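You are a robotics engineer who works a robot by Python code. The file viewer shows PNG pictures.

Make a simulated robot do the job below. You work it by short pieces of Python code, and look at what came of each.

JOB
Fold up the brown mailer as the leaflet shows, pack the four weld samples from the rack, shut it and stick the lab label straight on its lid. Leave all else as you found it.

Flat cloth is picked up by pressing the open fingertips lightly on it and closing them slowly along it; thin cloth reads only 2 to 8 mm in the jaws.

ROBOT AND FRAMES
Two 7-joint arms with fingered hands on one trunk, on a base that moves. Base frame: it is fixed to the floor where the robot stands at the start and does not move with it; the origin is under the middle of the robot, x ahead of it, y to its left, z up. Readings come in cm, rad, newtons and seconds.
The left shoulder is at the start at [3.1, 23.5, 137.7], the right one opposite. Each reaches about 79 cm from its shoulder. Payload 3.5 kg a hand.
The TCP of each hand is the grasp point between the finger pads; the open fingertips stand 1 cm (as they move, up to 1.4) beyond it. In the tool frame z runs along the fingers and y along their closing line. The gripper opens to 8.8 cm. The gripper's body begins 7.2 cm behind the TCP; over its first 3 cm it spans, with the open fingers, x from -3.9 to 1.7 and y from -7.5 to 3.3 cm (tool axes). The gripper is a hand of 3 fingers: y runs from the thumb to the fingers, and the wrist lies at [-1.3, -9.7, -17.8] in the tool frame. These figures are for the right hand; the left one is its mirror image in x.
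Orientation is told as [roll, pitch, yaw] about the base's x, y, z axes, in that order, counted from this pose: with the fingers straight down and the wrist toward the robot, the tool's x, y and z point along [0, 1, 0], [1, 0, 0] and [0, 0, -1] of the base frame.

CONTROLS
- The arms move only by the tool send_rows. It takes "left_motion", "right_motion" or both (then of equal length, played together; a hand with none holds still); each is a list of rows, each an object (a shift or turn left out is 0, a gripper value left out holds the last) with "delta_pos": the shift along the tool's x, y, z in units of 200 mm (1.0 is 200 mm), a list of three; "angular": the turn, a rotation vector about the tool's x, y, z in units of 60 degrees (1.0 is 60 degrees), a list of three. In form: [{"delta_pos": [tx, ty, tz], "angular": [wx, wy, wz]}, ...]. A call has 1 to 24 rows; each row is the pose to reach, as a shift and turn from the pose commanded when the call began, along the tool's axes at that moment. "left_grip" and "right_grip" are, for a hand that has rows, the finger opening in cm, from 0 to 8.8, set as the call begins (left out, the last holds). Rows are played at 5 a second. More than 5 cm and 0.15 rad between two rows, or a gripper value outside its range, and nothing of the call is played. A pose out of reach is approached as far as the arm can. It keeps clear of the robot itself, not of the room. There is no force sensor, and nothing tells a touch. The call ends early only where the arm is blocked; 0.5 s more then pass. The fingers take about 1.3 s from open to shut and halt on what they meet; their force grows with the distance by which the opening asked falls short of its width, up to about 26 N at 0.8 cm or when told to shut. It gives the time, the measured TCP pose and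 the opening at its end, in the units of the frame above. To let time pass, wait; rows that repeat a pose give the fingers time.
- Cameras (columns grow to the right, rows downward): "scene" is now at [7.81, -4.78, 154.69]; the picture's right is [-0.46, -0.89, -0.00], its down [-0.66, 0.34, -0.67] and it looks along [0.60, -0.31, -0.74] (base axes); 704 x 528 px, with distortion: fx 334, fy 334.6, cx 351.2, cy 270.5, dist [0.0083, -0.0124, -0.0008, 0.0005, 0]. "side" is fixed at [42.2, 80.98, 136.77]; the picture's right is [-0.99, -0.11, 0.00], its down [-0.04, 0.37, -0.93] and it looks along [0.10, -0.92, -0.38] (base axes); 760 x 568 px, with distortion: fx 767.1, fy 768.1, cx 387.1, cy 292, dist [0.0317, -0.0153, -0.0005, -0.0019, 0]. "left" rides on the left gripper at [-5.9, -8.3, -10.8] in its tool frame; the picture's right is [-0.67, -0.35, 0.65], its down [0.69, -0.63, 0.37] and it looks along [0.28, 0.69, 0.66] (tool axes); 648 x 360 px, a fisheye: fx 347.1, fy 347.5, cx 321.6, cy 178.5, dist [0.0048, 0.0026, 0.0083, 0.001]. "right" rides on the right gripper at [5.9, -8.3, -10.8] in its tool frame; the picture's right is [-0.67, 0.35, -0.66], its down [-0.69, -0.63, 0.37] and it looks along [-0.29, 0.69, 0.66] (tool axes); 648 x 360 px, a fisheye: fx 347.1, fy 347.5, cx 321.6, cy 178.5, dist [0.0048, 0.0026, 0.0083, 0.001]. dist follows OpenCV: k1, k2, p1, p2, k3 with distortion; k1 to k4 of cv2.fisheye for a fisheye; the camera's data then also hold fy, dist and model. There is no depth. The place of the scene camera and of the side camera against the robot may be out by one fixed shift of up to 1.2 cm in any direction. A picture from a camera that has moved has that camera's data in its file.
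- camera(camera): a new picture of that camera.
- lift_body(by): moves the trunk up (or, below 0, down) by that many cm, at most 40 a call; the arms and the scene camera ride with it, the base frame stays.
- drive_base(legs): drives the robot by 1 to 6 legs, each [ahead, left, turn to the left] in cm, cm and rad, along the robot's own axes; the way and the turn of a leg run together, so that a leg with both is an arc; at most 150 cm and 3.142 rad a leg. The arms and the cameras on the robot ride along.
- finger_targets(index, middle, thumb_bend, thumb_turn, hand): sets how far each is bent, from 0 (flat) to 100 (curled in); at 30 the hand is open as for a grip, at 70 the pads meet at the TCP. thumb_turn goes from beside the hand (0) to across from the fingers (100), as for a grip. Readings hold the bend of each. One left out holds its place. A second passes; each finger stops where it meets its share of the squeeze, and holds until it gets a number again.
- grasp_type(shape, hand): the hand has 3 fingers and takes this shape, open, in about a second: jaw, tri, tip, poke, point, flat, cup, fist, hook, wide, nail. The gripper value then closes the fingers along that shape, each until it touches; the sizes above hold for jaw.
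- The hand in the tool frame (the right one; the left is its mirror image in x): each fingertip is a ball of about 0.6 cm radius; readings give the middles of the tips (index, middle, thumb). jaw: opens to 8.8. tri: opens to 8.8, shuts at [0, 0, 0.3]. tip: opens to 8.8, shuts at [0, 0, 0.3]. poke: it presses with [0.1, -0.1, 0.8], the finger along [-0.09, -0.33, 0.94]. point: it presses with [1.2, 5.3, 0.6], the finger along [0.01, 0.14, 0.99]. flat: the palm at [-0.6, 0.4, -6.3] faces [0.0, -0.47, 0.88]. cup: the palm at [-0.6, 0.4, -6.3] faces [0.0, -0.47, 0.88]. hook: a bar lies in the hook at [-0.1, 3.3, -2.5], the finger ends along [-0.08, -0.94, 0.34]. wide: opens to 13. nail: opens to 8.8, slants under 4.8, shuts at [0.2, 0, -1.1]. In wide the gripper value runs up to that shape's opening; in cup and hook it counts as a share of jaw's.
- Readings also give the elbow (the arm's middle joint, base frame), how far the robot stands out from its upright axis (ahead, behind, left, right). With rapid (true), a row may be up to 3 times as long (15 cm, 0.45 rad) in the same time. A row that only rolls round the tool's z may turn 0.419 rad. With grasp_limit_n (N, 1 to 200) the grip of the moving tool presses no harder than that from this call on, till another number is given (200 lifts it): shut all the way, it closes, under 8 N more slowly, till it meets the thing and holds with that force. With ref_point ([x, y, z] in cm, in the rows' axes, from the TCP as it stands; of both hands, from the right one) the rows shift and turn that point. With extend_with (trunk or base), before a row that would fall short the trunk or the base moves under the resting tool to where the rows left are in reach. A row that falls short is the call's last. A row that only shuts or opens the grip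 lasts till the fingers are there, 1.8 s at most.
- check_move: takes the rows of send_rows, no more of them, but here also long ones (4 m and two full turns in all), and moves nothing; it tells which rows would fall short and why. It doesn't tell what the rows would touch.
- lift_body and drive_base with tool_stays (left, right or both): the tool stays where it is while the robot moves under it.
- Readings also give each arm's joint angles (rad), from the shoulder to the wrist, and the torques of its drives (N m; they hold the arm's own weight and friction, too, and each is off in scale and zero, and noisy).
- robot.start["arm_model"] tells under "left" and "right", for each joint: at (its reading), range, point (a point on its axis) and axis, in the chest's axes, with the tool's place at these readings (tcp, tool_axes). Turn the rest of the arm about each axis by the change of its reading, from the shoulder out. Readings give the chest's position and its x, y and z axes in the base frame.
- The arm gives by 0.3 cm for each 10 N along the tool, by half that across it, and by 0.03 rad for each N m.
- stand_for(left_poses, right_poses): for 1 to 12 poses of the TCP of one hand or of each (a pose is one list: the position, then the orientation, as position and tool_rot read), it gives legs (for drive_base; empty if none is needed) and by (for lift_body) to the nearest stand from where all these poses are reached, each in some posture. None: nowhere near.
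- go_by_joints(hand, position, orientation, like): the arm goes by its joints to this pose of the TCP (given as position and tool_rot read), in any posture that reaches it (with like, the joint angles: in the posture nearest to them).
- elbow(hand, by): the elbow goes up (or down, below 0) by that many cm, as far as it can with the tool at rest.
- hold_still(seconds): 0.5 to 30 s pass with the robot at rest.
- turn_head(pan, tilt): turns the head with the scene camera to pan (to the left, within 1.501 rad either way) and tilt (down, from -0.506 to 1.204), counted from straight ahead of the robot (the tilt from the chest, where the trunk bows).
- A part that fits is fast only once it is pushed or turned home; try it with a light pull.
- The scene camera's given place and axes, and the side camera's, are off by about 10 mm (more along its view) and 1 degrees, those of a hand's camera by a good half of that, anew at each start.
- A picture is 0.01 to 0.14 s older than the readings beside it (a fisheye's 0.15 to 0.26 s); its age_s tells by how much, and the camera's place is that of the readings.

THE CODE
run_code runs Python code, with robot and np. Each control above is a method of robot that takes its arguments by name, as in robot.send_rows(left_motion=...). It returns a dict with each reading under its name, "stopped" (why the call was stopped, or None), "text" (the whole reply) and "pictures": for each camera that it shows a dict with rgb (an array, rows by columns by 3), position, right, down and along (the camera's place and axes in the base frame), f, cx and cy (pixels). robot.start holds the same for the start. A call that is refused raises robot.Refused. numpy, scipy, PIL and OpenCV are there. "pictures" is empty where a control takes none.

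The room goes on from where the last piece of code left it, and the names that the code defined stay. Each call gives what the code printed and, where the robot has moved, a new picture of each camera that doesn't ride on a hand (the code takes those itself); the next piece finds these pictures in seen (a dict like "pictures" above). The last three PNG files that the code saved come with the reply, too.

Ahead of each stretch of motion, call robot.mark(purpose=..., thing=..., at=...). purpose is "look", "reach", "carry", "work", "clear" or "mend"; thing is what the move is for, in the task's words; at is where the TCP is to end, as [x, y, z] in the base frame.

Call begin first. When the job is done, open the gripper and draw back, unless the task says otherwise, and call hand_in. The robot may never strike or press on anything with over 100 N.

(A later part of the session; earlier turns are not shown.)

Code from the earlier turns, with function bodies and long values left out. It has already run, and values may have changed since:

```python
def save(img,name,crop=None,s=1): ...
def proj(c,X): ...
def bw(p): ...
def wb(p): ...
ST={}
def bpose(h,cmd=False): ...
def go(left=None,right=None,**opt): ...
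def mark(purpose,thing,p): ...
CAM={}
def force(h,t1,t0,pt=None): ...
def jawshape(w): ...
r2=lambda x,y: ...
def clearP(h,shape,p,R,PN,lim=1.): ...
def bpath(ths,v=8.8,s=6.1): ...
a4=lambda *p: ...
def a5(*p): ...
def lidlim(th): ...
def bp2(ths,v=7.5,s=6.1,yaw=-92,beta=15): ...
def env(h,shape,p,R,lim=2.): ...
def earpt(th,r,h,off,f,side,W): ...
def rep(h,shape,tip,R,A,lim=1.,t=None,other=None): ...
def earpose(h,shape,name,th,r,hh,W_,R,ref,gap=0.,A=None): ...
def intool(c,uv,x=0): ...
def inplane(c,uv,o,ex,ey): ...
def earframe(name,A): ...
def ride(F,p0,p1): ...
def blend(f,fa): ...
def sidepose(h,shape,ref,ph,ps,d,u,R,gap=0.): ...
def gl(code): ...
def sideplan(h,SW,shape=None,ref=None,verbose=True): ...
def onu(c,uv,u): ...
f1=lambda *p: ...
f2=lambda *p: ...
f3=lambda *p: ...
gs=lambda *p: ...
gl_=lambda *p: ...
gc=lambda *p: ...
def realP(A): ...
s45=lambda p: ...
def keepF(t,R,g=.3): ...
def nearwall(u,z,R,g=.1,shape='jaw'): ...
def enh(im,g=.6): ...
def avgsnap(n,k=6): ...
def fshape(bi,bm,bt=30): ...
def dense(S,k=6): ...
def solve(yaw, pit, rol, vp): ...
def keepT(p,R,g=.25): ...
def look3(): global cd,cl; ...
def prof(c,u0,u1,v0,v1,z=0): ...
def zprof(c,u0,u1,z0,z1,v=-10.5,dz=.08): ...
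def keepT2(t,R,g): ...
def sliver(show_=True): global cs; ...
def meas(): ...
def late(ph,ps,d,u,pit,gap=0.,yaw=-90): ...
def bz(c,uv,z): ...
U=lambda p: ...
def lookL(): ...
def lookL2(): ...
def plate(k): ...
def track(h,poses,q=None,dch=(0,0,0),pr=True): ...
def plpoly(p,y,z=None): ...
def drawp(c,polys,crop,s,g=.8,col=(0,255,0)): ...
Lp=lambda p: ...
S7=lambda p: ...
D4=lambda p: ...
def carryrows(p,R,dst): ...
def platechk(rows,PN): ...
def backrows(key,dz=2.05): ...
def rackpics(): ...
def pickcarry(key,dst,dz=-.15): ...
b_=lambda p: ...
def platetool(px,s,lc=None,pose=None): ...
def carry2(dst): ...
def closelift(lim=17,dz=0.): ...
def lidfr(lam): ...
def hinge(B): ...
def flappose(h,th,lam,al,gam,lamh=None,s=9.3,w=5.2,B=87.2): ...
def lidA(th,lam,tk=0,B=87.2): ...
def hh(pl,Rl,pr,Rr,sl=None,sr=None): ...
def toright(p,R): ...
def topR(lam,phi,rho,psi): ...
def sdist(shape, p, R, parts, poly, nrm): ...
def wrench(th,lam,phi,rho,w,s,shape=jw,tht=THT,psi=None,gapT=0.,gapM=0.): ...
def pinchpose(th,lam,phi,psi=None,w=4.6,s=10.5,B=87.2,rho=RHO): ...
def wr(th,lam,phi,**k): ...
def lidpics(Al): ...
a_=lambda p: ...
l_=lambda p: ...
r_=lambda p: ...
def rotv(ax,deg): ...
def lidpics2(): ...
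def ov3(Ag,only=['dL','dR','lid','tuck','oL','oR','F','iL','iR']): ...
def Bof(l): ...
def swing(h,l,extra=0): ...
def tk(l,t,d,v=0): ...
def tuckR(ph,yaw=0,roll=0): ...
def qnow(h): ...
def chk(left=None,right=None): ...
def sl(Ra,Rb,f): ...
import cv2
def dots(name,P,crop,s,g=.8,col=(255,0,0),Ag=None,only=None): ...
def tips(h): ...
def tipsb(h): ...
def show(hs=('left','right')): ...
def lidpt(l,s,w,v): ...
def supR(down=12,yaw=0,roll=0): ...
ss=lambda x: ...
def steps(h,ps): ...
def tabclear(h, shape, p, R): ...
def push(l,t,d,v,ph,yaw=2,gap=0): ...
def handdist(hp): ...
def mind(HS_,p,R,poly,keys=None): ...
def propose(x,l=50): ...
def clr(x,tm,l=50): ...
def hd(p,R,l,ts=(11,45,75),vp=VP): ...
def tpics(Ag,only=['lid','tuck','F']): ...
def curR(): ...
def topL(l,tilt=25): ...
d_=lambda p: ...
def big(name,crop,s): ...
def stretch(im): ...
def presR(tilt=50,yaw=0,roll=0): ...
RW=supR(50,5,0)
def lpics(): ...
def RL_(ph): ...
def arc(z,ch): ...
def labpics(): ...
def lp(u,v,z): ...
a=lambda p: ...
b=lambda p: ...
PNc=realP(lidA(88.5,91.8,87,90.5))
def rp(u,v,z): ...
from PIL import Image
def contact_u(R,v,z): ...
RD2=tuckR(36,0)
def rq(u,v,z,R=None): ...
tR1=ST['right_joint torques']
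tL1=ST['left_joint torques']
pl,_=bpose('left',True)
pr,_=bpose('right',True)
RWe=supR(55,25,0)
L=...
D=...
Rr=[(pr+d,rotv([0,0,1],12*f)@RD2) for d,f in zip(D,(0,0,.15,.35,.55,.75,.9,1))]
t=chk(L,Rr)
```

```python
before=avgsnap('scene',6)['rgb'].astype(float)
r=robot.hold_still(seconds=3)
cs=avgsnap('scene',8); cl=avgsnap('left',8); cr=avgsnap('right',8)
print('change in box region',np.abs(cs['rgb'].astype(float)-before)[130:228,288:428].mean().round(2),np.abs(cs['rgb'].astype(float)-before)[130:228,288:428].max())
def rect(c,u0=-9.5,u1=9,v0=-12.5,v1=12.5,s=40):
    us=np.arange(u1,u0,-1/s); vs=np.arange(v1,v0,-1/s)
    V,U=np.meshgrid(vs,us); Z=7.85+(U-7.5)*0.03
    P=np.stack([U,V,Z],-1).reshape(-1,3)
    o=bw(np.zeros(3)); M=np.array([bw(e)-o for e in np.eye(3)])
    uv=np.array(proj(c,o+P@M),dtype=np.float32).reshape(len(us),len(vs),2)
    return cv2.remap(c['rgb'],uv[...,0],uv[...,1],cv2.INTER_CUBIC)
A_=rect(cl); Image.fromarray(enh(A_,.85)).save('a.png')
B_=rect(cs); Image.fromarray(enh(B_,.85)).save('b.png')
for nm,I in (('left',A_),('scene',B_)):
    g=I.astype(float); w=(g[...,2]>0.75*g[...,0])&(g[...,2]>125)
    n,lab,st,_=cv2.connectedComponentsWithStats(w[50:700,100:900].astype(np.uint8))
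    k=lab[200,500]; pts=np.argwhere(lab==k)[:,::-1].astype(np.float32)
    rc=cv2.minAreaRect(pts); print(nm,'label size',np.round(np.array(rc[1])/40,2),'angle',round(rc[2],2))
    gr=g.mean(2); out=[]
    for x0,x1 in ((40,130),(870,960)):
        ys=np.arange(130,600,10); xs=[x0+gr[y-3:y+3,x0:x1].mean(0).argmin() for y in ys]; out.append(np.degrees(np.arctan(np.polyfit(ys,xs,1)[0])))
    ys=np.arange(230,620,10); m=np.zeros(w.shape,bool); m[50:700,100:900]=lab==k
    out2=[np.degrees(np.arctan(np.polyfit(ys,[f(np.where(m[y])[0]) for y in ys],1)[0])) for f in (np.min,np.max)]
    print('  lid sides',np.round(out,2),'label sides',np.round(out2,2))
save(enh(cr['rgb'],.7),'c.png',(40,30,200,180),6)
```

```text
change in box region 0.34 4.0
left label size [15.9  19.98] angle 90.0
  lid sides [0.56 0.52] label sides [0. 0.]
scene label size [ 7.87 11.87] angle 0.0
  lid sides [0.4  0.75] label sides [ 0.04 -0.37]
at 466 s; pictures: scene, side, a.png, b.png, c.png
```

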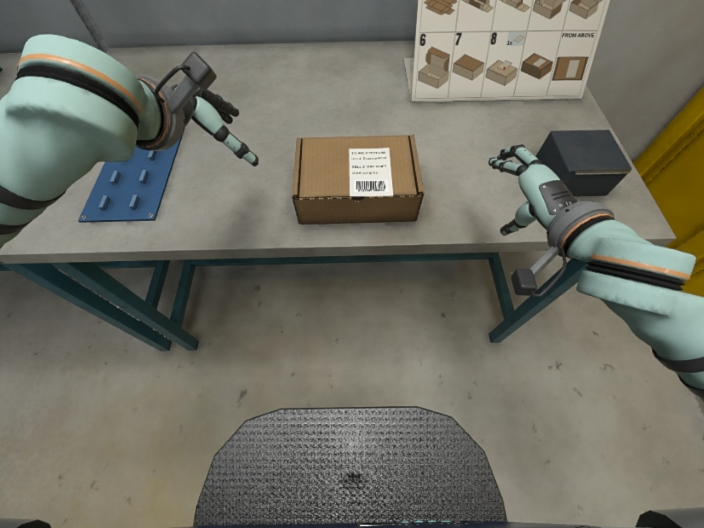

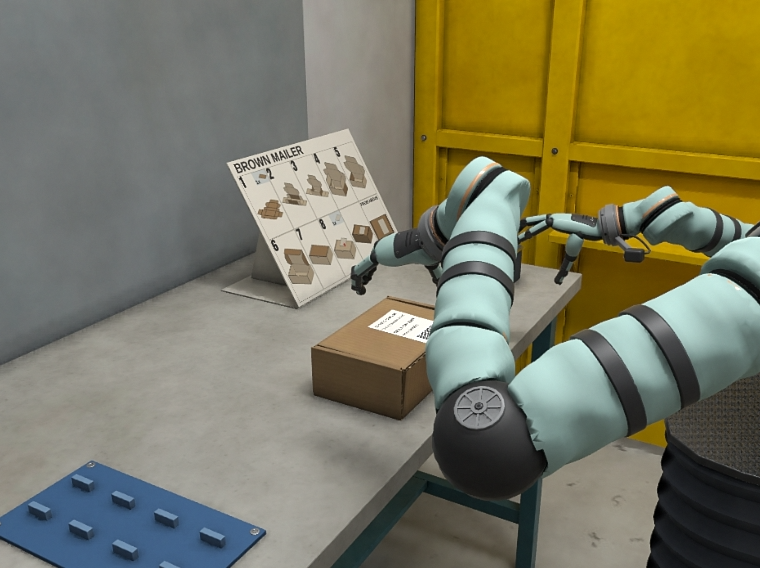

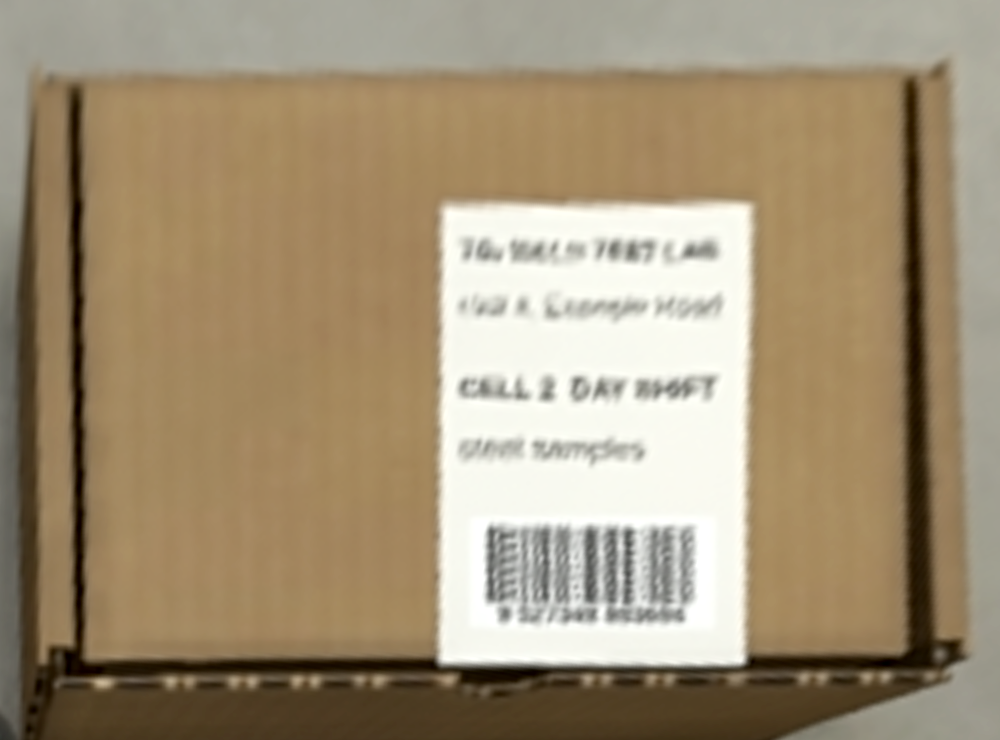

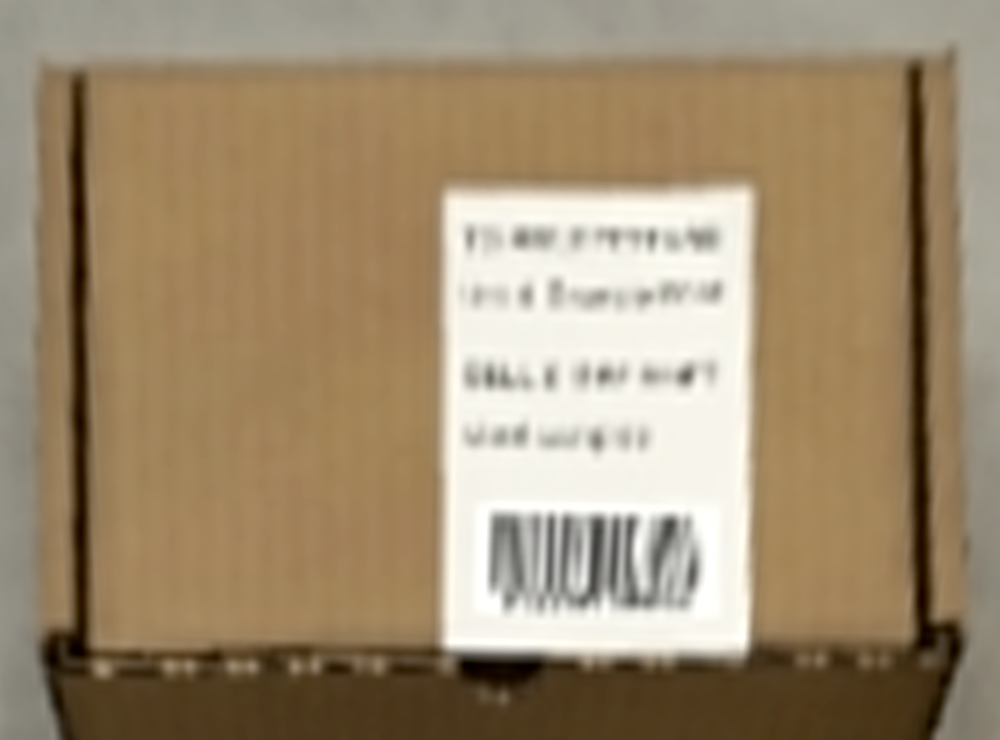

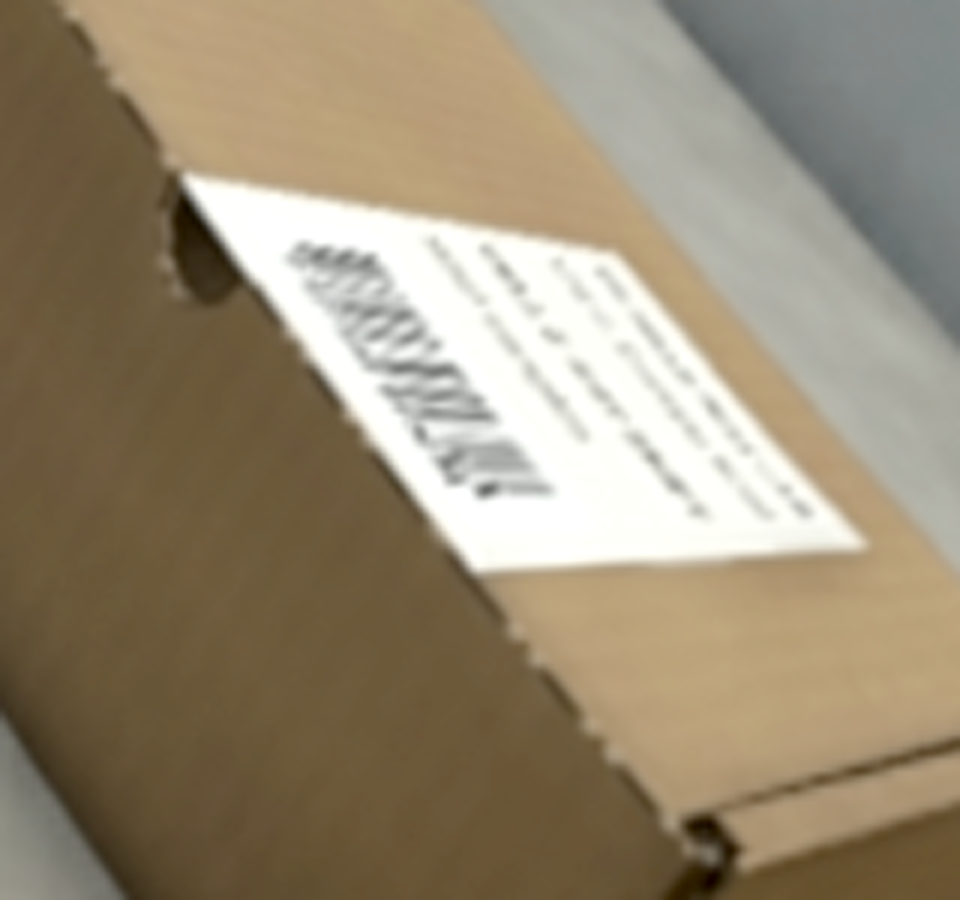

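```python
cr=avgsnap('right',16); cd=avgsnap('side',16)
C_=rect(cr); Image.fromarray(enh(C_,1.0)).save('a.png')
D_=rect(cd); Image.fromarray(enh(D_,1.0)).save('b.png')
save(enh(cr['rgb'],1.0),'c.png',(105,100,200,145),11)
print('right cam',wb(np.array(cr['position'])).round(1),'side',wb(np.array(cd['position'])).round(1))
b=C_[...,2].astype(float)
rows=[]
for y in range(200,680,30):
    l=b[y-5:y+5].mean(0); hi=np.percentile(l[480:720],80); lo=np.median(l[820:860]); th=(hi+lo)/2
    xs=np.where(l[350:850]>th)[0]
    if len(xs): rows.append((y,350+xs.min(),350+xs.max()))
print(rows)
```

```text
right cam [-29.1 -17.6  18.5] side [-52.9  93.9  57. ]
[(200, np.int64(462), np.int64(753)), (230, np.int64(456), np.int64(753)), (260, np.int64(455), np.int64(754)), (290, np.int64(457), np.int64(753)), (320, np.int64(456), np.int64(755)), (350, np.int64(457), np.int64(755)), (380, np.int64(457), np.int64(756)), (410, np.int64(456), np.int64(758)), (440, np.int64(458), np.int64(758)), (470, np.int64(458), np.int64(759)), (500, np.int64(459), np.int64(758)), (530, np.int64(458), np.int64(758)), (560, np.int64(457), np.int64(759)), (590, np.int64(457), np.int64(760)), (620, np.int64(459), np.int64(759)), (650, np.int64(459), np.int64(759))]
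at 470 s; pictures: a.png, b.png, c.png
```

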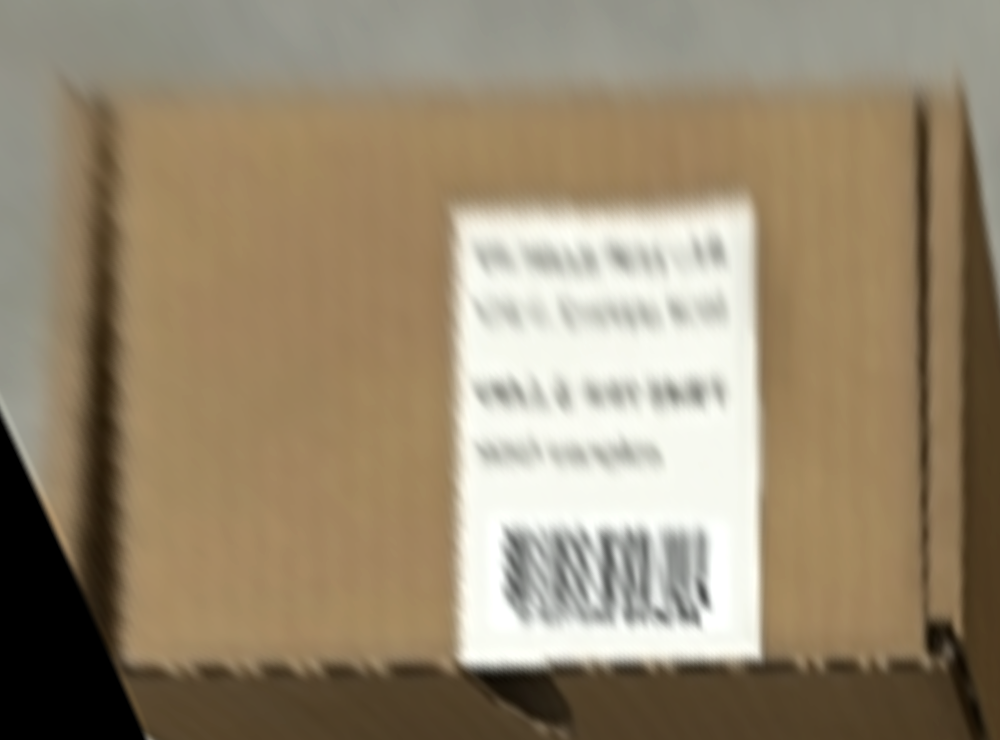

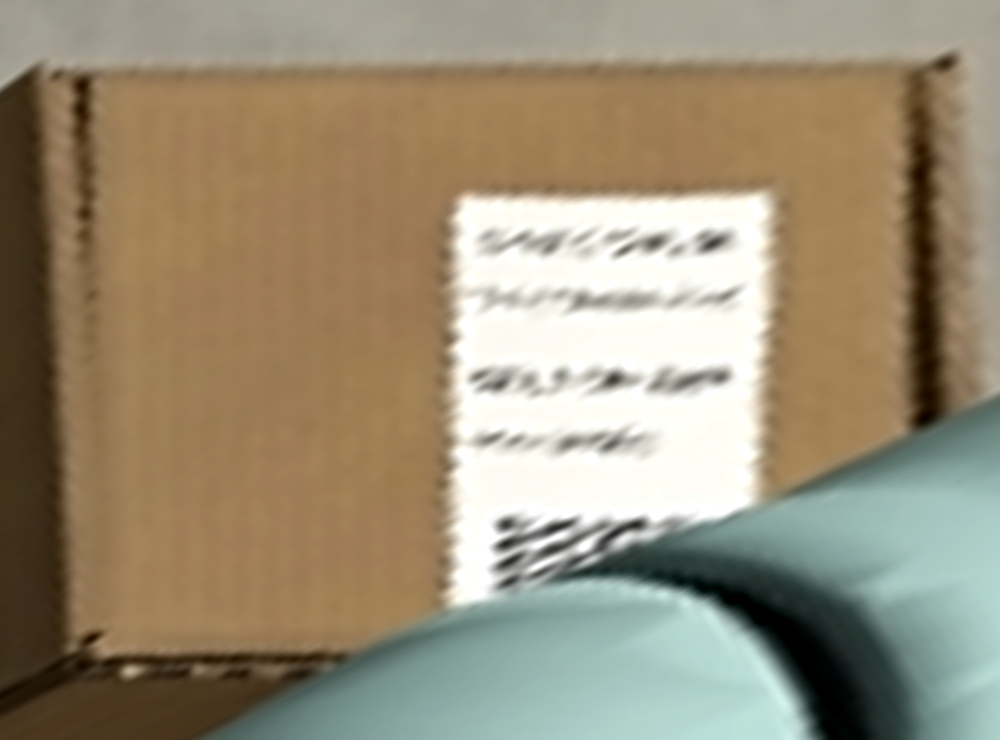

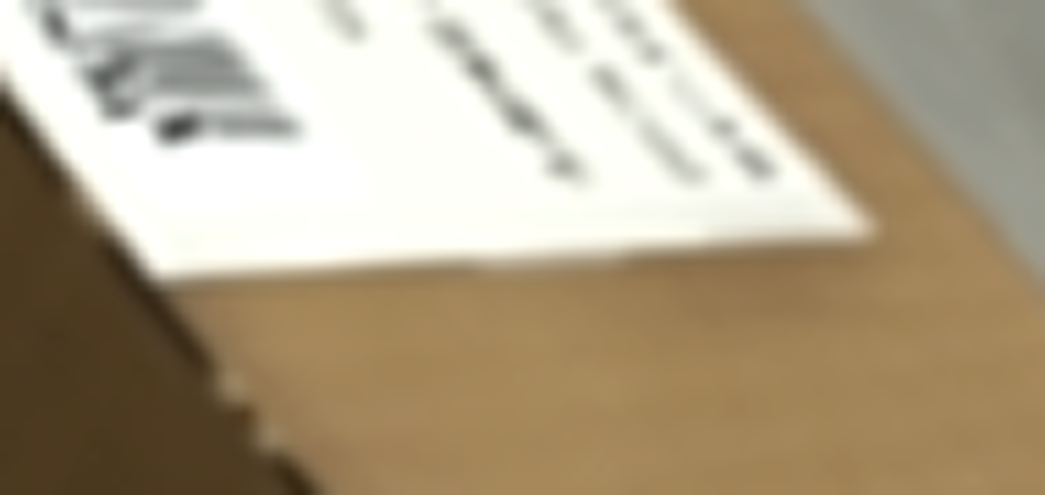

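```python
cl=avgsnap('left',16); cs=avgsnap('scene',16)
from scipy.ndimage import gaussian_filter1d as gf, map_coordinates as mc
def stripes(I,x0,x1,y0=110,y1=620):
    g=I.astype(float).mean(2); g=g-gf(g,14,axis=1); best=[]
    ys=np.arange(y0,y1,2); xs=np.arange(x0,x1)
    A=np.arange(-3,3.01,.1)
    for a in A:
        X=xs[None,:]+(ys[:,None]-ys.mean())*np.tan(np.radians(a)); Y=np.repeat(ys[:,None],len(xs),1)
        best.append(mc(g,[Y,X],order=1).mean(0).var())
    return round(float(A[np.argmax(best)]),2), round(float(max(best)/np.median(best)),2)
def sides(I,y0,y1):
    b=I[...,2].astype(float); o=[]
    ys=np.arange(y0,y1,4)
    for xa,xb,sg in ((415,480,1),(725,800,-1)):
        xs=[]
        for y in ys:
            l=b[y-2:y+2,xa:xb].mean(0); l=l if sg>0 else l[::-1]; th=(np.median(l[:12])+l.max())/2; i=np.argmax(l>th); x=i-1+(th-l[i-1])/(l[i]-l[i-1]); xs.append(xa+x if sg>0 else xb-1-x)
        p=np.polyfit(ys,xs,1); o.append((round(float(np.degrees(np.arctan(p[0]))),2),round(float(np.std(xs-np.polyval(p,ys))/4),2)))
    return o
for nm,c,y1 in (('left',cl,640),('right',cr,640),('scene',cs,630),('side',cd,480)):
    I=rect(c); print(nm,'flutes L',stripes(I,200,410),'R',stripes(I,795,880,y1=y1-20),'label sides (deg, mm rms)',sides(I,225,y1))
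```

```text
left flutes L (0.3, 1.89) R (-3.0, 1.23) label sides (deg, mm rms) [(-0.3, 0.11), (-1.01, 0.16)]
right flutes L (1.2, 1.99) R (1.1, 1.8) label sides (deg, mm rms) [(0.47, 0.12), (0.92, 0.24)]
scene flutes L (0.5, 2.02) R (0.6, 1.37) label sides (deg, mm rms) [(-0.03, 0.13), (-0.34, 0.14)]
side flutes L (0.0, 2.06) R (-3.0, 1.33) label sides (deg, mm rms) [(-0.5, 0.35), (-3.4, 0.38)]
at 474 s; pictures: none, as the robot has not moved
```

Request:
hand_in()

```text
Handed in.
```

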